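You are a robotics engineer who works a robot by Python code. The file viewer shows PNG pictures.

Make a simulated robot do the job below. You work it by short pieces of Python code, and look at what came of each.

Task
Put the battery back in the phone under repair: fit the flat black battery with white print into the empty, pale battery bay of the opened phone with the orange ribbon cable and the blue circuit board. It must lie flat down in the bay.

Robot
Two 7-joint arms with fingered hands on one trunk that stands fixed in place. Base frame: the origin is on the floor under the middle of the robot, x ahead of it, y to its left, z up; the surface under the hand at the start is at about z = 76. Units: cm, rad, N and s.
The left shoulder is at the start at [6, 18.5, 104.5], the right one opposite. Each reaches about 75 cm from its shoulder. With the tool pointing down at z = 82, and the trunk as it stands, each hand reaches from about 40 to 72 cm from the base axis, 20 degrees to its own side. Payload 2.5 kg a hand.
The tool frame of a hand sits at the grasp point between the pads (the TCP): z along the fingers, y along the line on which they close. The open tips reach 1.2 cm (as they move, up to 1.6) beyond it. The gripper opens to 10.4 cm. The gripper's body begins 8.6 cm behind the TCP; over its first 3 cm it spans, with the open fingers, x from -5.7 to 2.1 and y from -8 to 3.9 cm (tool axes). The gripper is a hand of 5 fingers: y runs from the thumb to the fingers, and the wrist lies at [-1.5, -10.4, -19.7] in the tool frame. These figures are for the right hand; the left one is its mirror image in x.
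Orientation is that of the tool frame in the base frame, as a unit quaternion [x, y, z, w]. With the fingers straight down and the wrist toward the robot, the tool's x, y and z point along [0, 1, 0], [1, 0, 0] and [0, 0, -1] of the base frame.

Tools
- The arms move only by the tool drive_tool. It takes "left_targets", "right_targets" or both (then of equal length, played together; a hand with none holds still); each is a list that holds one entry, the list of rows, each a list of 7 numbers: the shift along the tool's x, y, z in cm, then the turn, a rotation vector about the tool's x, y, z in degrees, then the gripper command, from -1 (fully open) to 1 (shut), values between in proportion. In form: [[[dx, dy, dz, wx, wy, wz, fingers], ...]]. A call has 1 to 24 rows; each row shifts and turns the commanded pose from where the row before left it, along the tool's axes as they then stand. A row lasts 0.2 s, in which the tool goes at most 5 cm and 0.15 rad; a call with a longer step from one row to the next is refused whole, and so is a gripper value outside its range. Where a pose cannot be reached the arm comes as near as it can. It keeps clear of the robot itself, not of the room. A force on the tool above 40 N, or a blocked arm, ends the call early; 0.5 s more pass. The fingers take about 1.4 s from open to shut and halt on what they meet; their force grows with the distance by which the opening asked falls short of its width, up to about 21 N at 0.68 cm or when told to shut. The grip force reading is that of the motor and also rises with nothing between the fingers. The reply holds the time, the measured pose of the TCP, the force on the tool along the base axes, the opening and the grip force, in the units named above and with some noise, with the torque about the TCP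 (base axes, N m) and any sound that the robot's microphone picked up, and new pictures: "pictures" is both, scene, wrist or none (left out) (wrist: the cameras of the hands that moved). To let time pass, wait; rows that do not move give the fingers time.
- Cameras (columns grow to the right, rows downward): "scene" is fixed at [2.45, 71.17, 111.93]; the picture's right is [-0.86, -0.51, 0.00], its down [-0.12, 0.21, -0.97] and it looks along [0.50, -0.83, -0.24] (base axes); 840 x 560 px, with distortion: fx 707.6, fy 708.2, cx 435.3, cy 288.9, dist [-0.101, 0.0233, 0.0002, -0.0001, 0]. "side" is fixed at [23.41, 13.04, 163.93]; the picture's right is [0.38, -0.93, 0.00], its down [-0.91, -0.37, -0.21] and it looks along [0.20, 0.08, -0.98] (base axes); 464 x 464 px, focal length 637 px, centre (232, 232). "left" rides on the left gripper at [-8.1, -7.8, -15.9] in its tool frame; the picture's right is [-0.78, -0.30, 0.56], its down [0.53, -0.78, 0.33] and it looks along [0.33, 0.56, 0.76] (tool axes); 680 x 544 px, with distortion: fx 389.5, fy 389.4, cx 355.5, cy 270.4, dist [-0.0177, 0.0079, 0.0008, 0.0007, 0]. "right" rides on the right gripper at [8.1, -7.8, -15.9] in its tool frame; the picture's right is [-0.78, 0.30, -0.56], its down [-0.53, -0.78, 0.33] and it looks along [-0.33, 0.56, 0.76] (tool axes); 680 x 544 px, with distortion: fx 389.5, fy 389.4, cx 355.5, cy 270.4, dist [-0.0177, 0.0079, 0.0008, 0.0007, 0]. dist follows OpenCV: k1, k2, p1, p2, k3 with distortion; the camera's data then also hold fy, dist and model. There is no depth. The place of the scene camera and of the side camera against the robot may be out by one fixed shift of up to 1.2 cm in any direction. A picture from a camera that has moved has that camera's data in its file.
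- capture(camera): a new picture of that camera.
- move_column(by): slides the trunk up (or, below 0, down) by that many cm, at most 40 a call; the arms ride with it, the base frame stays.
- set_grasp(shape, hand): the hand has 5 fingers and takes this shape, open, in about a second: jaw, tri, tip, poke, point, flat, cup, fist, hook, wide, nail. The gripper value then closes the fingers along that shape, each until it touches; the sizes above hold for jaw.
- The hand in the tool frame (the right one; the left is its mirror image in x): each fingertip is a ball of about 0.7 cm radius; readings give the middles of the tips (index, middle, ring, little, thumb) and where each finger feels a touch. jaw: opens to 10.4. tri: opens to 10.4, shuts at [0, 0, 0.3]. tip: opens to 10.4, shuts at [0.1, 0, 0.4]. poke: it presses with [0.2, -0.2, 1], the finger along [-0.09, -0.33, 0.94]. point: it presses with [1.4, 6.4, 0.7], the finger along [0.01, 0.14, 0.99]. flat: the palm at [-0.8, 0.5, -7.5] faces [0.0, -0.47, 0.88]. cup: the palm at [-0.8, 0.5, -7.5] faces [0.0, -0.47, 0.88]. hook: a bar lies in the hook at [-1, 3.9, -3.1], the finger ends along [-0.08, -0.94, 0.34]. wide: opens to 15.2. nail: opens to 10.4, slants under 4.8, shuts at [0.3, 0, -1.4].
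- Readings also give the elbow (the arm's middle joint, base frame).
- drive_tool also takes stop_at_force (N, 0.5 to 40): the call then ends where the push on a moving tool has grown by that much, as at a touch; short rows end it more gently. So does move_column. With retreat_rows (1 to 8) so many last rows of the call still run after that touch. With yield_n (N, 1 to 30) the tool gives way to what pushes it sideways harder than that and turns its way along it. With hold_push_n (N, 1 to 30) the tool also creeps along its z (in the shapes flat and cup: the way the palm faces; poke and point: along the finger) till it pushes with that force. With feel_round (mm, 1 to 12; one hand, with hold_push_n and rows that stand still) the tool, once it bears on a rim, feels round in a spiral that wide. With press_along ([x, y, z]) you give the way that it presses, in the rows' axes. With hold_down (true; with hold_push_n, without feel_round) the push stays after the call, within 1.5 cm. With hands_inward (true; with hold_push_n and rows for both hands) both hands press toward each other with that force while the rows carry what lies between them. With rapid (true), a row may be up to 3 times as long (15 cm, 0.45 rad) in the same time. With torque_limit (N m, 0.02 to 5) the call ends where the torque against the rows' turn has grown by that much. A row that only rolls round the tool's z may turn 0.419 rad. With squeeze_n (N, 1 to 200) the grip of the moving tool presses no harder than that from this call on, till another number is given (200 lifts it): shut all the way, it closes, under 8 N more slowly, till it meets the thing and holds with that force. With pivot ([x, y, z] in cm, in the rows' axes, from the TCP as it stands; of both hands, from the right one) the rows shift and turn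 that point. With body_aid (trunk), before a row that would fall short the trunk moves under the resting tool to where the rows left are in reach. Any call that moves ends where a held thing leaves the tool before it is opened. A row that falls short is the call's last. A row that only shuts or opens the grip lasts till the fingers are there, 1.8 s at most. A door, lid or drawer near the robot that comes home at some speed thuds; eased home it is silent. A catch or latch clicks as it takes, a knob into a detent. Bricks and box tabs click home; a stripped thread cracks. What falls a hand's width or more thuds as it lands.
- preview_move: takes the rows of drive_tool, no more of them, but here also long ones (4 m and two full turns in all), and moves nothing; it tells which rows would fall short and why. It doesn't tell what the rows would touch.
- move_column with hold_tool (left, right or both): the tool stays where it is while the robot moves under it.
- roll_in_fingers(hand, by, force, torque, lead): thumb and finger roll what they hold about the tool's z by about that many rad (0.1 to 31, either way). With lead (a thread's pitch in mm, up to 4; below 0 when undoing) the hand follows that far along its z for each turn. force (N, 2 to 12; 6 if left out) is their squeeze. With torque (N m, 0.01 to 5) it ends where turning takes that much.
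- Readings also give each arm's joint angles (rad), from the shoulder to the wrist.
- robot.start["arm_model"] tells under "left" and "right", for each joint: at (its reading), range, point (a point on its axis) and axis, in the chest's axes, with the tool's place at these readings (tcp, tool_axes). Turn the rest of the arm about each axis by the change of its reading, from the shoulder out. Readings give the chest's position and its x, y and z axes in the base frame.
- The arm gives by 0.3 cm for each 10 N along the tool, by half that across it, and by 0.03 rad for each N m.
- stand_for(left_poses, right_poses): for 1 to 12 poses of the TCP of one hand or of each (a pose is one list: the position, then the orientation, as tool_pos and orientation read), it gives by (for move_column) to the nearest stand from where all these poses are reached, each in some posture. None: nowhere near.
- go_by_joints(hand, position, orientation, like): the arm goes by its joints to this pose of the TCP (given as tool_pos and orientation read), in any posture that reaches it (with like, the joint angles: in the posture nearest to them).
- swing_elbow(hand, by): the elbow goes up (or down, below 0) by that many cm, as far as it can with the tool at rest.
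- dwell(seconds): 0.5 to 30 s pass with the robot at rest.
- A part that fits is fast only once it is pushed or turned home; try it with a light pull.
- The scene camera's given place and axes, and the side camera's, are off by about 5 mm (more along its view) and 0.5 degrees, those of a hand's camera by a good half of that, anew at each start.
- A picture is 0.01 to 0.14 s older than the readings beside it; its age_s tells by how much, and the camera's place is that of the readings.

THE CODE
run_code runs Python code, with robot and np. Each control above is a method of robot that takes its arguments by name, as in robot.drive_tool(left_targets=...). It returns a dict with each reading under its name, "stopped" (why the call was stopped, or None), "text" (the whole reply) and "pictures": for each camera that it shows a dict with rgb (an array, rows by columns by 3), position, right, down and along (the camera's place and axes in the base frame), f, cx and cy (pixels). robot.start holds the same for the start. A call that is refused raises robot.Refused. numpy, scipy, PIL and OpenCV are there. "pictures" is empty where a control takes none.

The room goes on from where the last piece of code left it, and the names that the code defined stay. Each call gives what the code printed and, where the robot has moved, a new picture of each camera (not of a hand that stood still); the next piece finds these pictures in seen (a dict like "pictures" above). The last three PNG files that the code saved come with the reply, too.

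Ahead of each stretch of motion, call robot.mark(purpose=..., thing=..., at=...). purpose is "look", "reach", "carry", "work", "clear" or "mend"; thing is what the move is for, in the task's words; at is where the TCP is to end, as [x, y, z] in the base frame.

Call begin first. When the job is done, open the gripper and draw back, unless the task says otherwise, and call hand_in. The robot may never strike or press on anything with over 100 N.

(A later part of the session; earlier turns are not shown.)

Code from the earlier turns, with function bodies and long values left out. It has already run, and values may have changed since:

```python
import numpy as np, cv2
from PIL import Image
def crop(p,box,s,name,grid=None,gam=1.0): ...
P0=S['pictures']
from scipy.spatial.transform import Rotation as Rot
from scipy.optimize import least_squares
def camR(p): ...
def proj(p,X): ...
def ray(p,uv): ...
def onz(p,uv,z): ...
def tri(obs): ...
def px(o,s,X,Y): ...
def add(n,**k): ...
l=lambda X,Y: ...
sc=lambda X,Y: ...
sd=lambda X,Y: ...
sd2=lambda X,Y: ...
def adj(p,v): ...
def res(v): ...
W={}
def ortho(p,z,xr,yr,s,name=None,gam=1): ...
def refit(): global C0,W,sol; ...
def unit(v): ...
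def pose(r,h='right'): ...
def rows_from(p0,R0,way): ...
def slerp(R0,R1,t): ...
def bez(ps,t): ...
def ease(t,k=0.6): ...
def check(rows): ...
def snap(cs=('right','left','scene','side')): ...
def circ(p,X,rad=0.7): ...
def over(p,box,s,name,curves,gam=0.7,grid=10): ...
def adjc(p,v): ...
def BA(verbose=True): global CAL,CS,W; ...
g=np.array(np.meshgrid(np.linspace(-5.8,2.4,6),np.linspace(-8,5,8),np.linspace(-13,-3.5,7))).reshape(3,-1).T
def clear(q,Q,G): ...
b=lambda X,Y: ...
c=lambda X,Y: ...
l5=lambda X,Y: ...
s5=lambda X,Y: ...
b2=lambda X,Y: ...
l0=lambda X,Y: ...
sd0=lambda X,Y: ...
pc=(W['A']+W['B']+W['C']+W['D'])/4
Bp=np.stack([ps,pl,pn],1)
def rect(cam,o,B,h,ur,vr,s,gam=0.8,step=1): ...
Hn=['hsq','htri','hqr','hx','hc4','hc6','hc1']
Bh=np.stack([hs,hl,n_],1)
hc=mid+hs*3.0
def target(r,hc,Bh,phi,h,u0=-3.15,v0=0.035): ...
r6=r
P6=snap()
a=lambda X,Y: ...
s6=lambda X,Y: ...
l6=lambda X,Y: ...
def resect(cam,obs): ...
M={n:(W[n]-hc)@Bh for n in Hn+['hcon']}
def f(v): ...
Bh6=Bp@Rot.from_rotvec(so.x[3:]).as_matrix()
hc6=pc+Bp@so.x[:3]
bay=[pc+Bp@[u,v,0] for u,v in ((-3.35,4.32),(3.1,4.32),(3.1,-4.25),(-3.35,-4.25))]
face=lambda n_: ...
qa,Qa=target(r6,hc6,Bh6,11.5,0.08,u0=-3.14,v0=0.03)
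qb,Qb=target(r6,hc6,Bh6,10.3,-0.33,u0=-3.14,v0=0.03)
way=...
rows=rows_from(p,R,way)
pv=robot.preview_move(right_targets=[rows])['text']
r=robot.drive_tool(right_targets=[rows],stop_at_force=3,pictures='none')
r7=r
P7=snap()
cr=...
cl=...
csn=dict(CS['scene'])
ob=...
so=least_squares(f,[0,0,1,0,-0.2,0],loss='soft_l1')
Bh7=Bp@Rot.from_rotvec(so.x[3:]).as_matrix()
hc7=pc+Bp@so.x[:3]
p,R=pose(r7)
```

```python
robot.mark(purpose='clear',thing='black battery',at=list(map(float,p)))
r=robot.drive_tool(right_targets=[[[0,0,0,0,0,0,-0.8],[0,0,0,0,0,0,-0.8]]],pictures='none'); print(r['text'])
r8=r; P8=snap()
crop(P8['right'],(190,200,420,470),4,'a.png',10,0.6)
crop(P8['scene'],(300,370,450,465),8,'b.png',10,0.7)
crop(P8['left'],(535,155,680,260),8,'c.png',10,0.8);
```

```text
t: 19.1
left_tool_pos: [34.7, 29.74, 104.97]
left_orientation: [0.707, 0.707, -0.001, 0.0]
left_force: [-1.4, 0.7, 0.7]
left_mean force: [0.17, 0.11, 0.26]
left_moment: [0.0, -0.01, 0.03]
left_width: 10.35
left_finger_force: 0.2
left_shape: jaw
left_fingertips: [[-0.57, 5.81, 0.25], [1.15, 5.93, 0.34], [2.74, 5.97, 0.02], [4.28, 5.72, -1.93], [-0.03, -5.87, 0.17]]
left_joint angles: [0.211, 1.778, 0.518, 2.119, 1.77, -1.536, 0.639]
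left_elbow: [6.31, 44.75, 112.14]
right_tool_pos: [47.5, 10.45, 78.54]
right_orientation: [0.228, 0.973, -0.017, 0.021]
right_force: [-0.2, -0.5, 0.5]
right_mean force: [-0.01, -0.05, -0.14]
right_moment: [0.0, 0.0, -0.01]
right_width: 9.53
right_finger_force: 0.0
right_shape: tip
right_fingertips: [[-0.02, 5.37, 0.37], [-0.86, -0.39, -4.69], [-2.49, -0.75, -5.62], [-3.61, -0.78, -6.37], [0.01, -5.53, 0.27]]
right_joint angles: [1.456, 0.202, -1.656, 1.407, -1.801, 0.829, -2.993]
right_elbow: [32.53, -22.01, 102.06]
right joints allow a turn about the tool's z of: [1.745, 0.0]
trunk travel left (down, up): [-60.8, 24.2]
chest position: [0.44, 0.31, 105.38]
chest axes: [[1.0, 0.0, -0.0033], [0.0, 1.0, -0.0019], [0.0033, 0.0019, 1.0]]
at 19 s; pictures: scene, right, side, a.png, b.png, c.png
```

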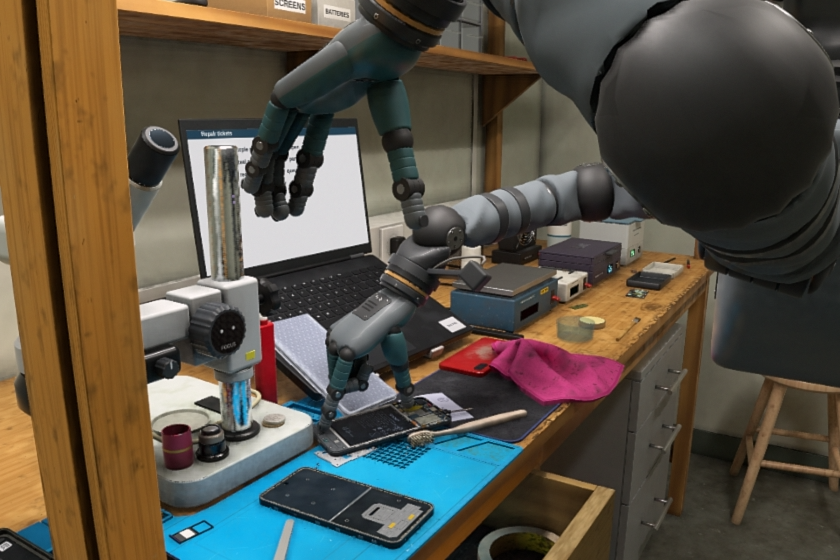

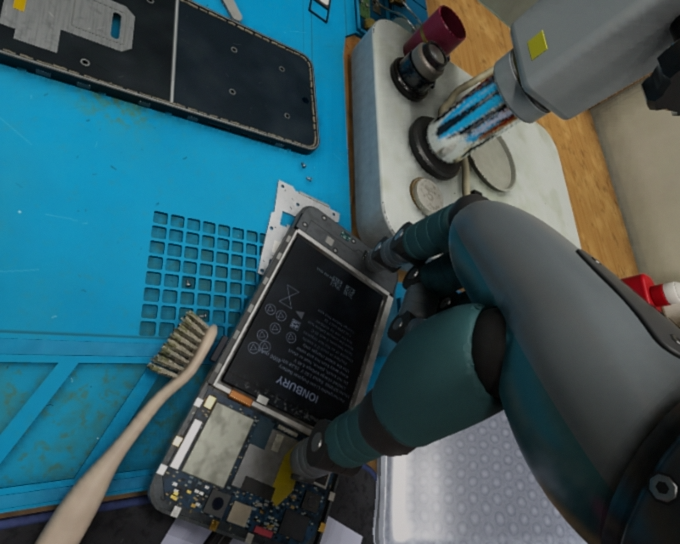

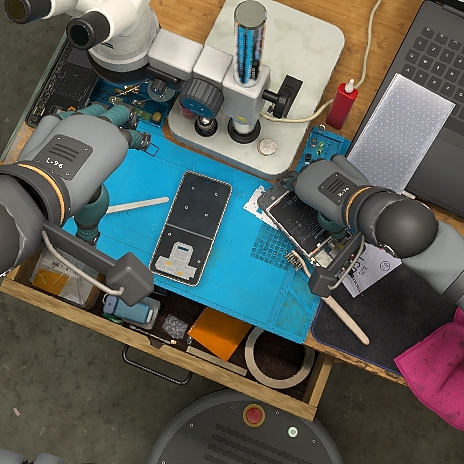

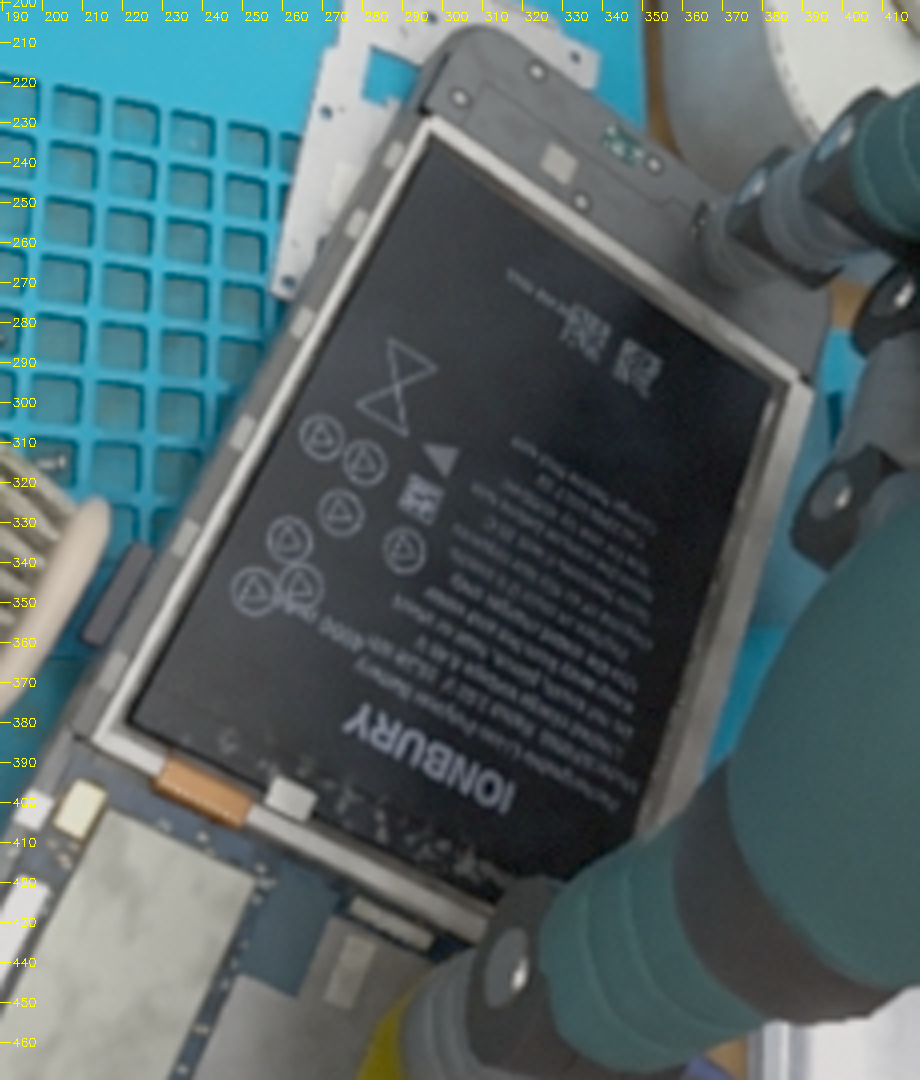

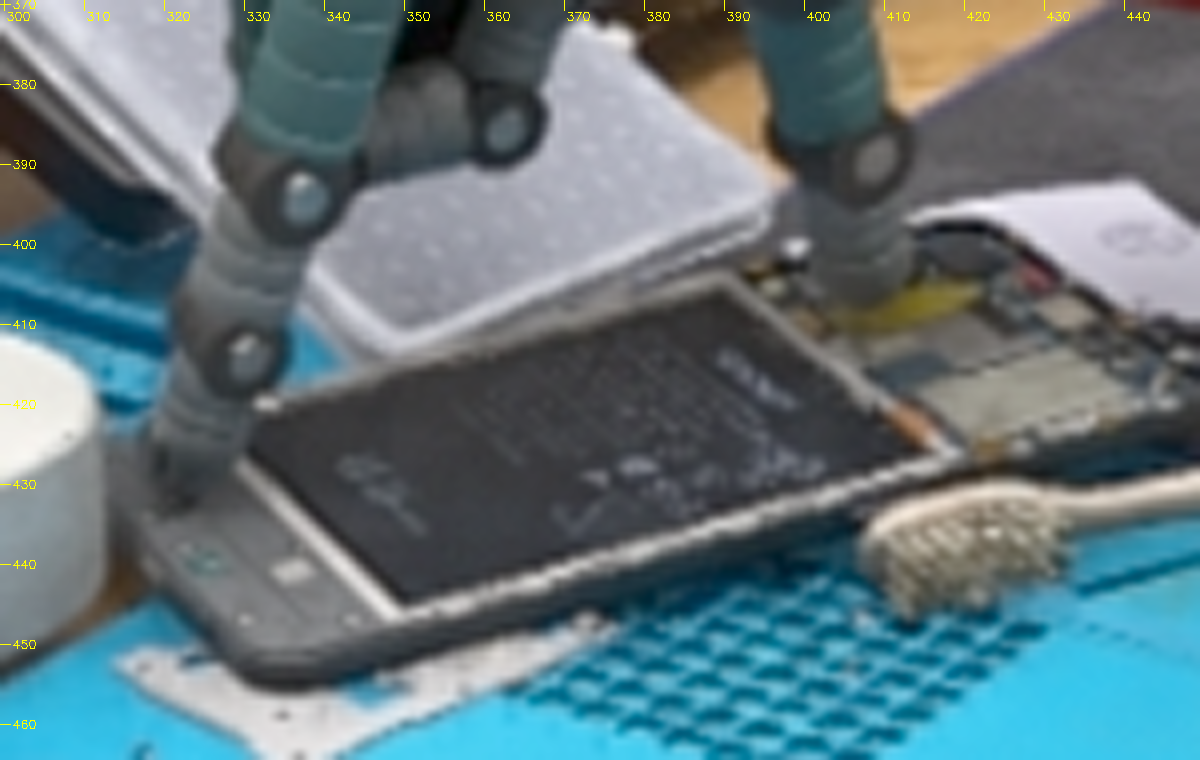

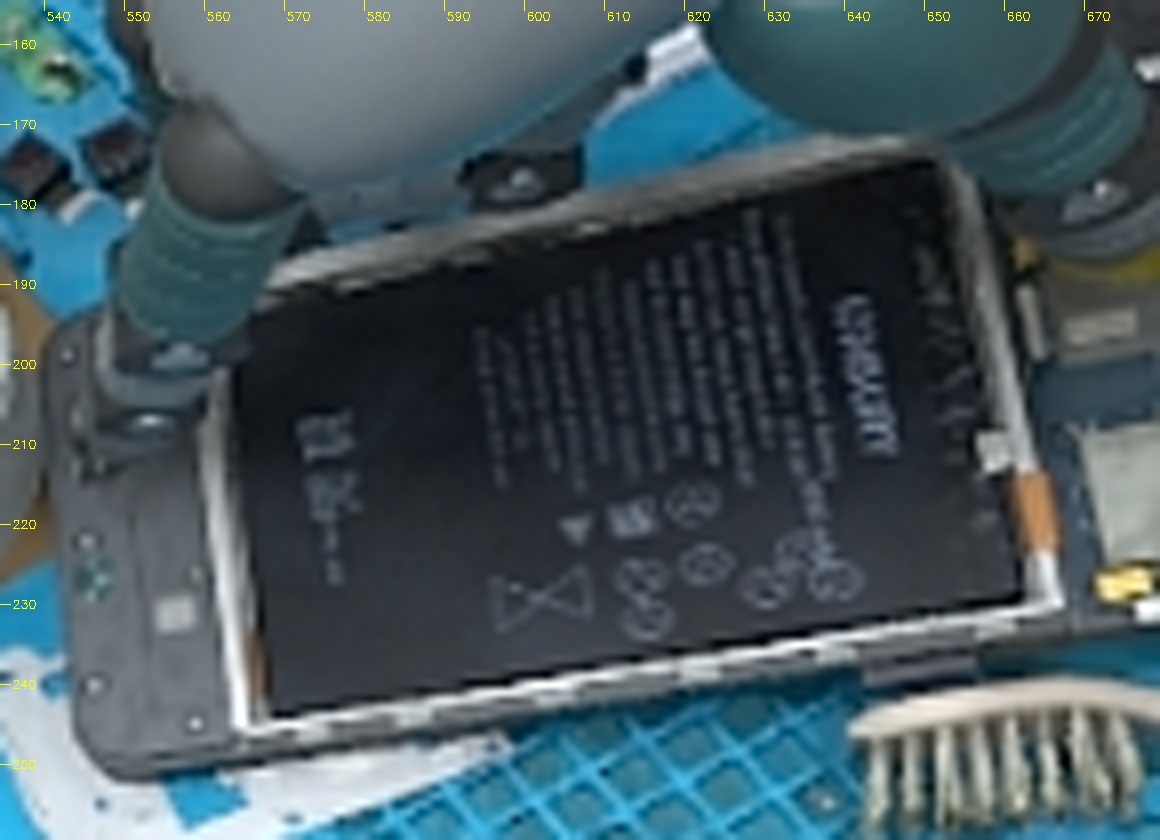

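```python
cr=resect(adjc(P8['right'],CAL['right']),dict(sc1=a(461,98),sc2=a(537,71),h2=a(576,57),h3=a(326,112),green=a(623,145),sq=a(559,162),gold=a(79,810)))
cl=resect(adjc(P8['left'],CAL['left']),dict(sc1=l6(195,723),sc2=l6(95,684),sq=l6(175,613),green=l6(93,579),h3=l6(293,821),gold=l6(1125,582)))
csn=dict(CS['scene']); csn['rgb']=P8['scene']['rgb']
ob={'hsq':(a(421,498),l6(631,519),s6(636,466)),'htri':(a(442,458),l6(576,528),s6(598,477)),'hqr':(a(638,368),l6(324,436),s6(355,466)),'hx':(a(397,387),l6(541,599),s6(590,512)),
'hc4':(a(404,551),l6(693,504),None),'hc6':(a(255,591),l6(836,581),s6(803,466)),'hc1':(a(321,437),l6(646,620),None),'hcon':(a(291,799),l6(996,452),None)}
so=least_squares(f,[0,0,0,0,0,0],loss='soft_l1'); print(so.x[:3].round(2),np.degrees(so.x[3:]).round(1),np.abs(so.fun).max())
Bh8=Bp@Rot.from_rotvec(so.x[3:]).as_matrix(); hc8=pc+Bp@so.x[:3]
print([((hc8+Bh8@[u,v,0]-pc)@Bp).round(2) for u in (-2.98,3.08) for v in (4.04,-4.16)])
Image.fromarray(rect(cr,pc,Bp,0,(-4.5,4.5),(-5.5,5.5),100,0.6)).save('a.png')
p,R=pose(r8)
end=p+np.array([-6.5,-7,14])
Re=Rot.from_euler('z',-12,degrees=True).as_matrix()@R
N=10; way=[]
for i in range(1,N+1):
    t=ease(i/N,0.9)
    way.append((bez([p,p+np.array([-0.8,-0.6,6]),end],t),slerp(R,Re,np.clip((t-0.15)/0.85,0,1)),-0.8-0.2*np.clip((t-0.15)/0.4,0,1)))
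print([clear(w[0],w[1],g) for w in way])
rows=rows_from(p,R,way); check(rows)
print(robot.preview_move(right_targets=[rows])['text'])
```

```text
[-0.03  0.03 -0.05] [-0.05 -0.03  0.08] 1.0
[ 0.01 -0.   -0.  ] [0.03 0.04 0.03] 0.5
[-0.24  0.04  0.02] [-0.6  1.1  0.1] 1.7461249425208507
[array([-3.23,  4.08,  0.03]), array([-3.21, -4.12,  0.12]), array([ 2.83,  4.09, -0.08]), array([ 2.85, -4.11,  0.01])]
[('clamp', 2.3), ('clamp', 2.5), ('clamp', 3.0), ('clamp', 3.9), ('clamp', 5.2), ('clamp', 6.9), ('clamp', 8.7), ('clamp', 10.4), ('clamp', 11.6), ('clamp', 12.2)]
max step 2.66 max turn 0.037 10
every row is in reach
right fingertips at the last pose, as now bent (base frame): [[44.6, 7.6, 92.2], [41.6, 2.7, 97.5], [42.7, 1.6, 98.4], [43.5, 0.8, 99.3], [37.8, -0.9, 92.6]]
at 19 s; pictures: scene, side, a.png
```

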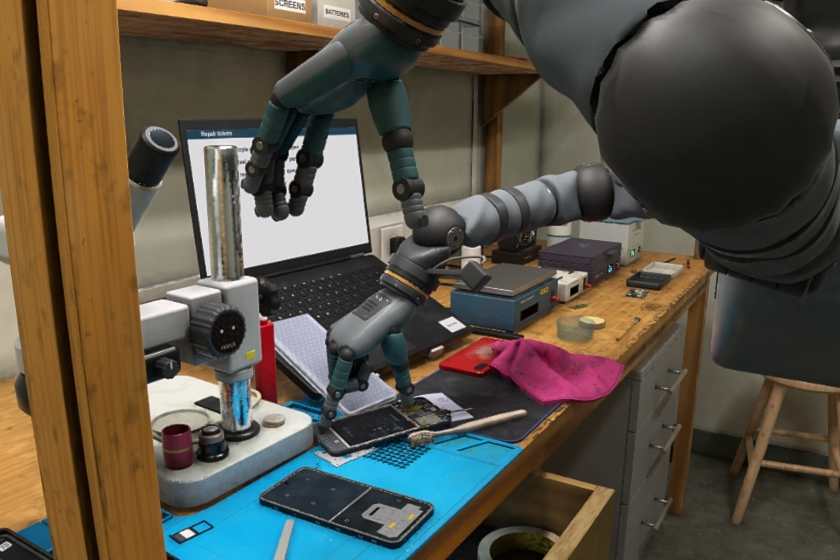

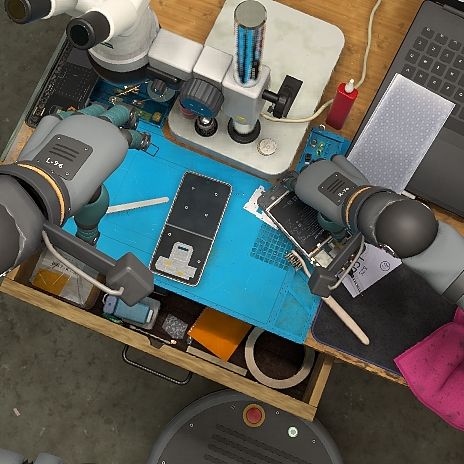

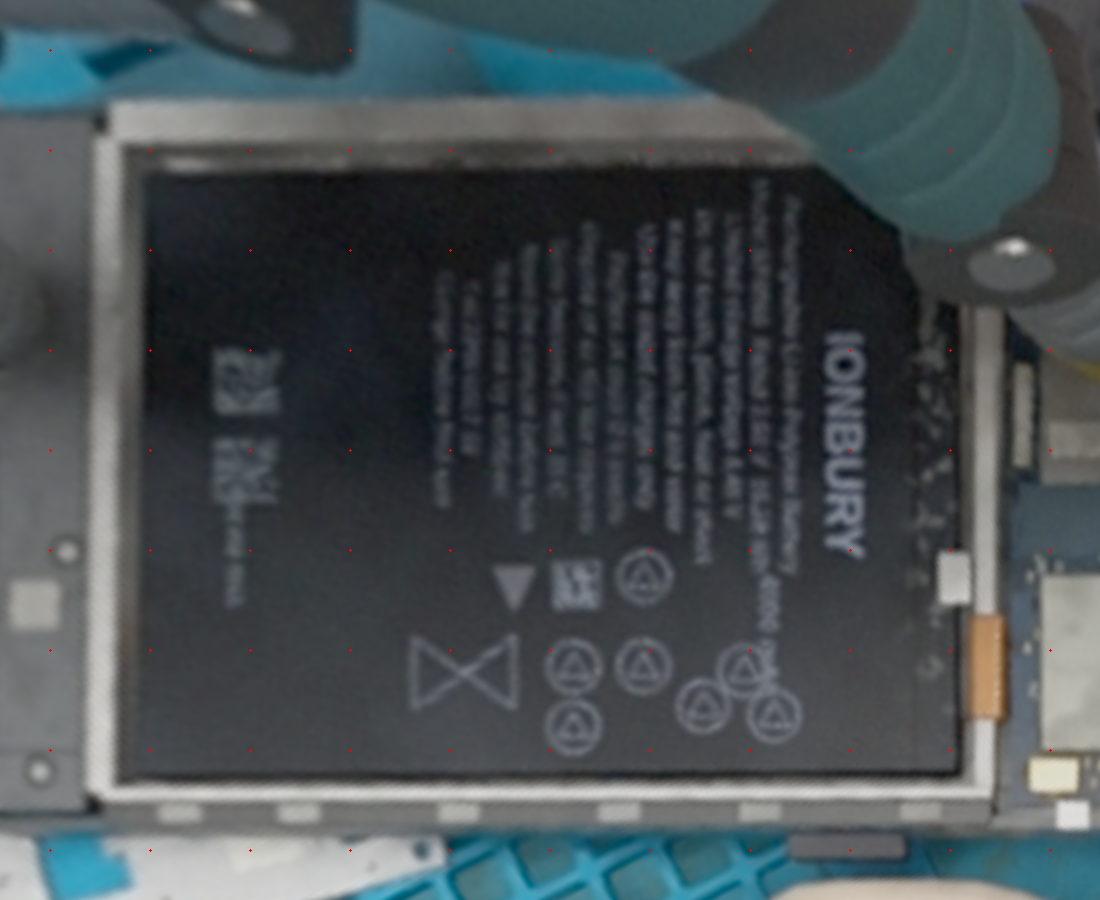

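```python
robot.mark(purpose='clear',thing='black battery',at=list(map(float,end)))
r=robot.drive_tool(right_targets=[rows],pictures='none'); print(r['text'])
P9=snap()
crop(P9['scene'],(300,370,470,470),7,'a.png',10,0.7)
crop(P9['left'],(535,155,680,260),8,'b.png',10,0.8)
d=np.abs(P9['side']['rgb'].astype(int)-P0['side']['rgb']).max(2).astype(np.uint8)
Image.fromarray(np.hstack([P0['side']['rgb'],P9['side']['rgb'],np.dstack([d]*3)])).save('c.png')
```

```text
t: 21.6
left_tool_pos: [34.71, 29.75, 104.96]
left_orientation: [0.707, 0.707, -0.001, 0.0]
left_force: [-0.3, -0.2, -0.2]
left_moment: [0.02, -0.01, 0.04]
left_width: 10.35
left_finger_force: 0.0
left_shape: jaw
left_fingertips: [[-0.57, 5.81, 0.25], [1.15, 5.93, 0.34], [2.74, 5.97, 0.02], [4.28, 5.72, -1.93], [-0.03, -5.87, 0.17]]
left_joint angles: [0.209, 1.777, 0.518, 2.117, 1.768, -1.536, 0.637]
left_elbow: [6.31, 44.75, 112.14]
right_tool_pos: [41.47, 3.34, 92.67]
right_orientation: [0.327, 0.945, -0.017, 0.017]
right_force: [0.4, 0.1, 0.6]
right_moment: [0.0, -0.01, -0.01]
right_width: 9.86
right_finger_force: 0.1
right_shape: tip
right_fingertips: [[0.02, 5.75, 0.19], [-0.86, -0.39, -4.69], [-2.54, -0.73, -5.5], [-3.54, -0.83, -6.16], [0.08, -6.07, 0.13]]
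right_joint angles: [1.765, 0.511, -1.51, 1.932, -1.726, 1.138, -2.559]
right_elbow: [29.98, -30.02, 110.32]
right joints allow a turn about the tool's z of: [2.443, -0.175]
trunk travel left (down, up): [-60.8, 24.2]
chest position: [0.41, 0.26, 105.38]
chest axes: [[1.0, 0.0, -0.003], [0.0, 1.0, -0.0014], [0.003, 0.0014, 1.0]]
at 22 s; pictures: scene, right, side, a.png, b.png, c.png
```

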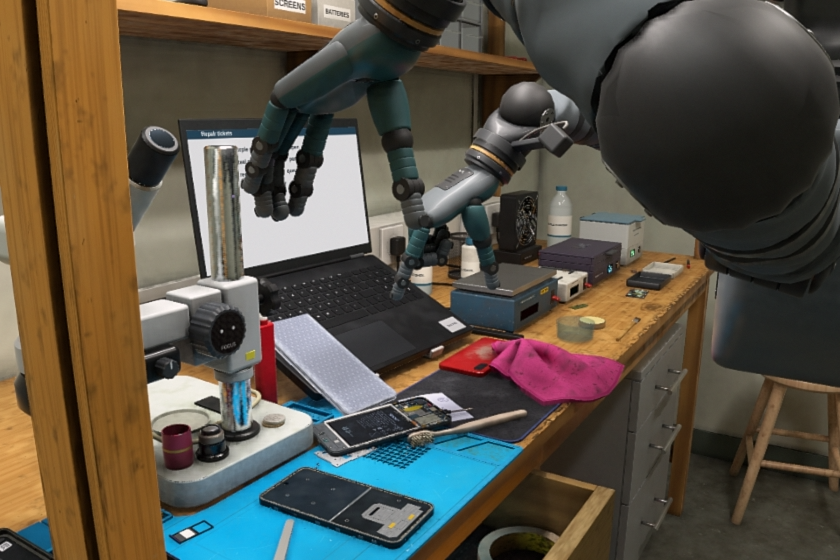

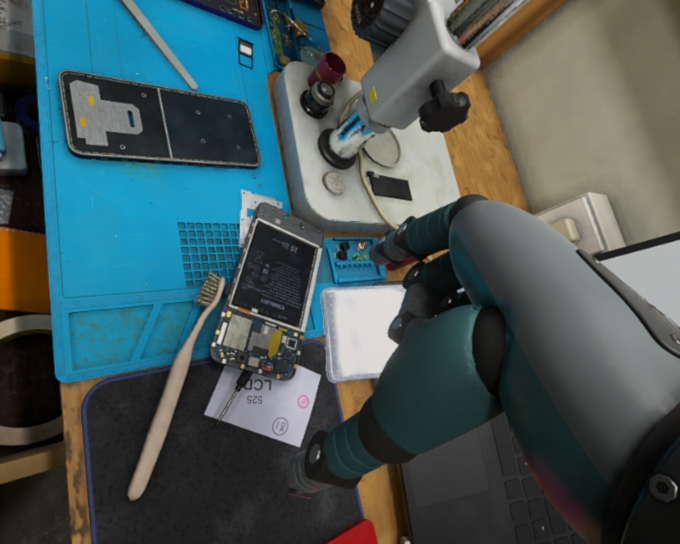

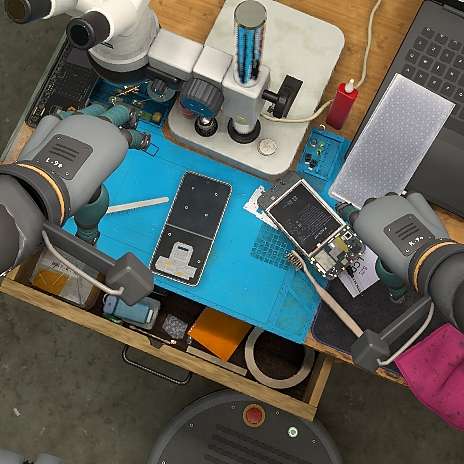

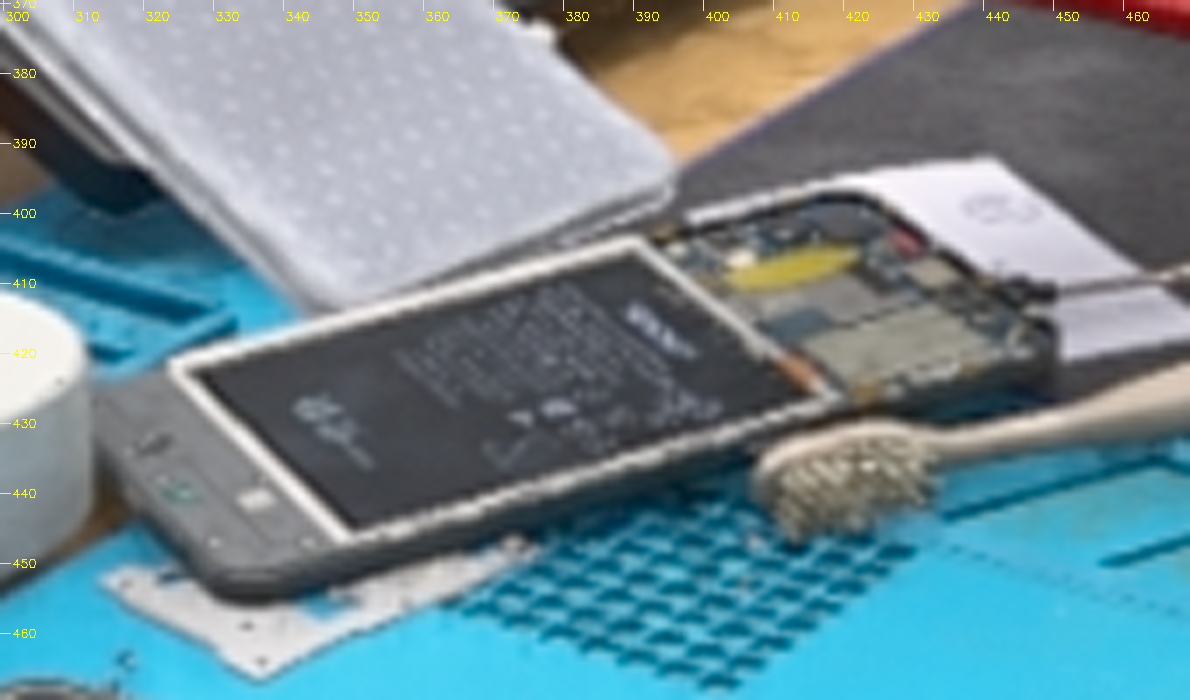

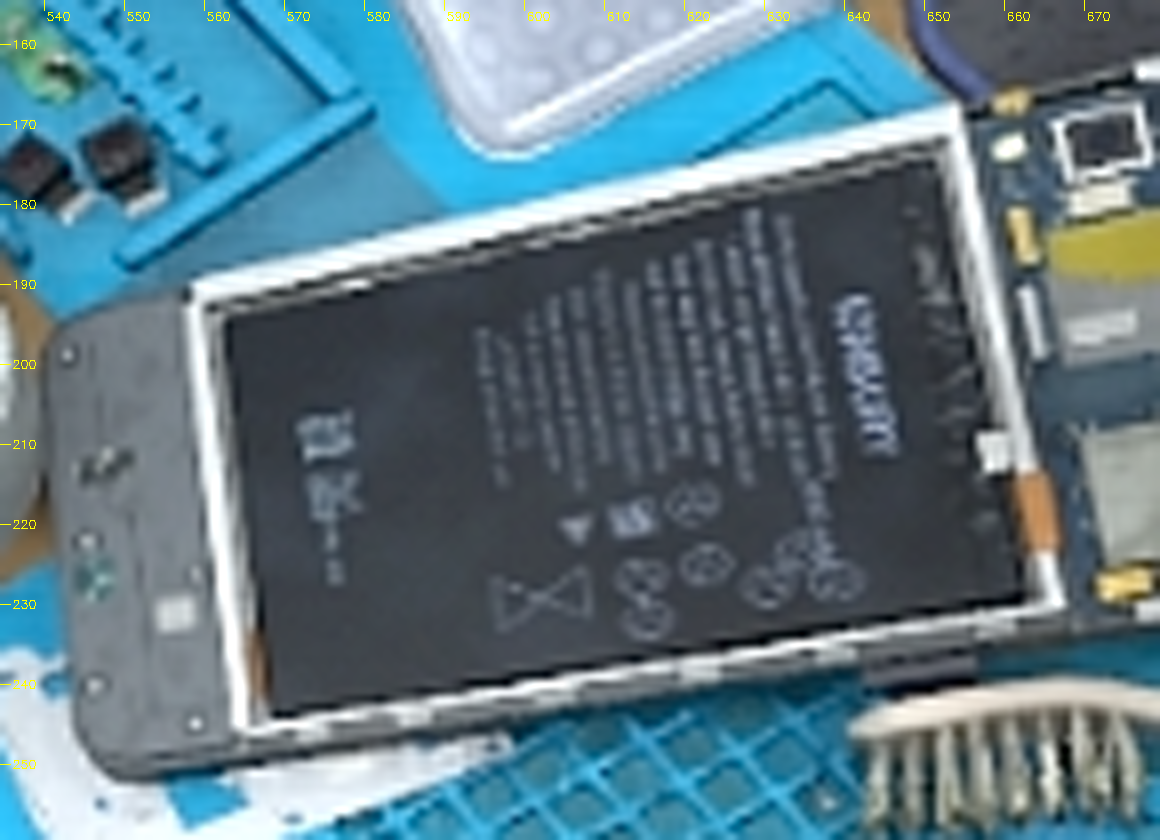

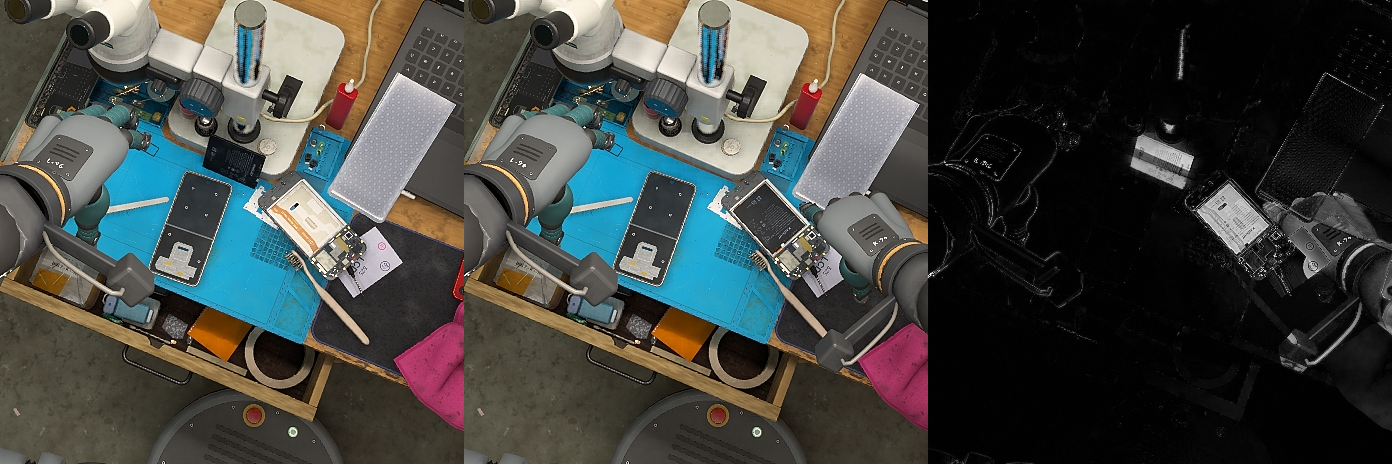

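Request:
hand_in()

```text
Handed in.
```

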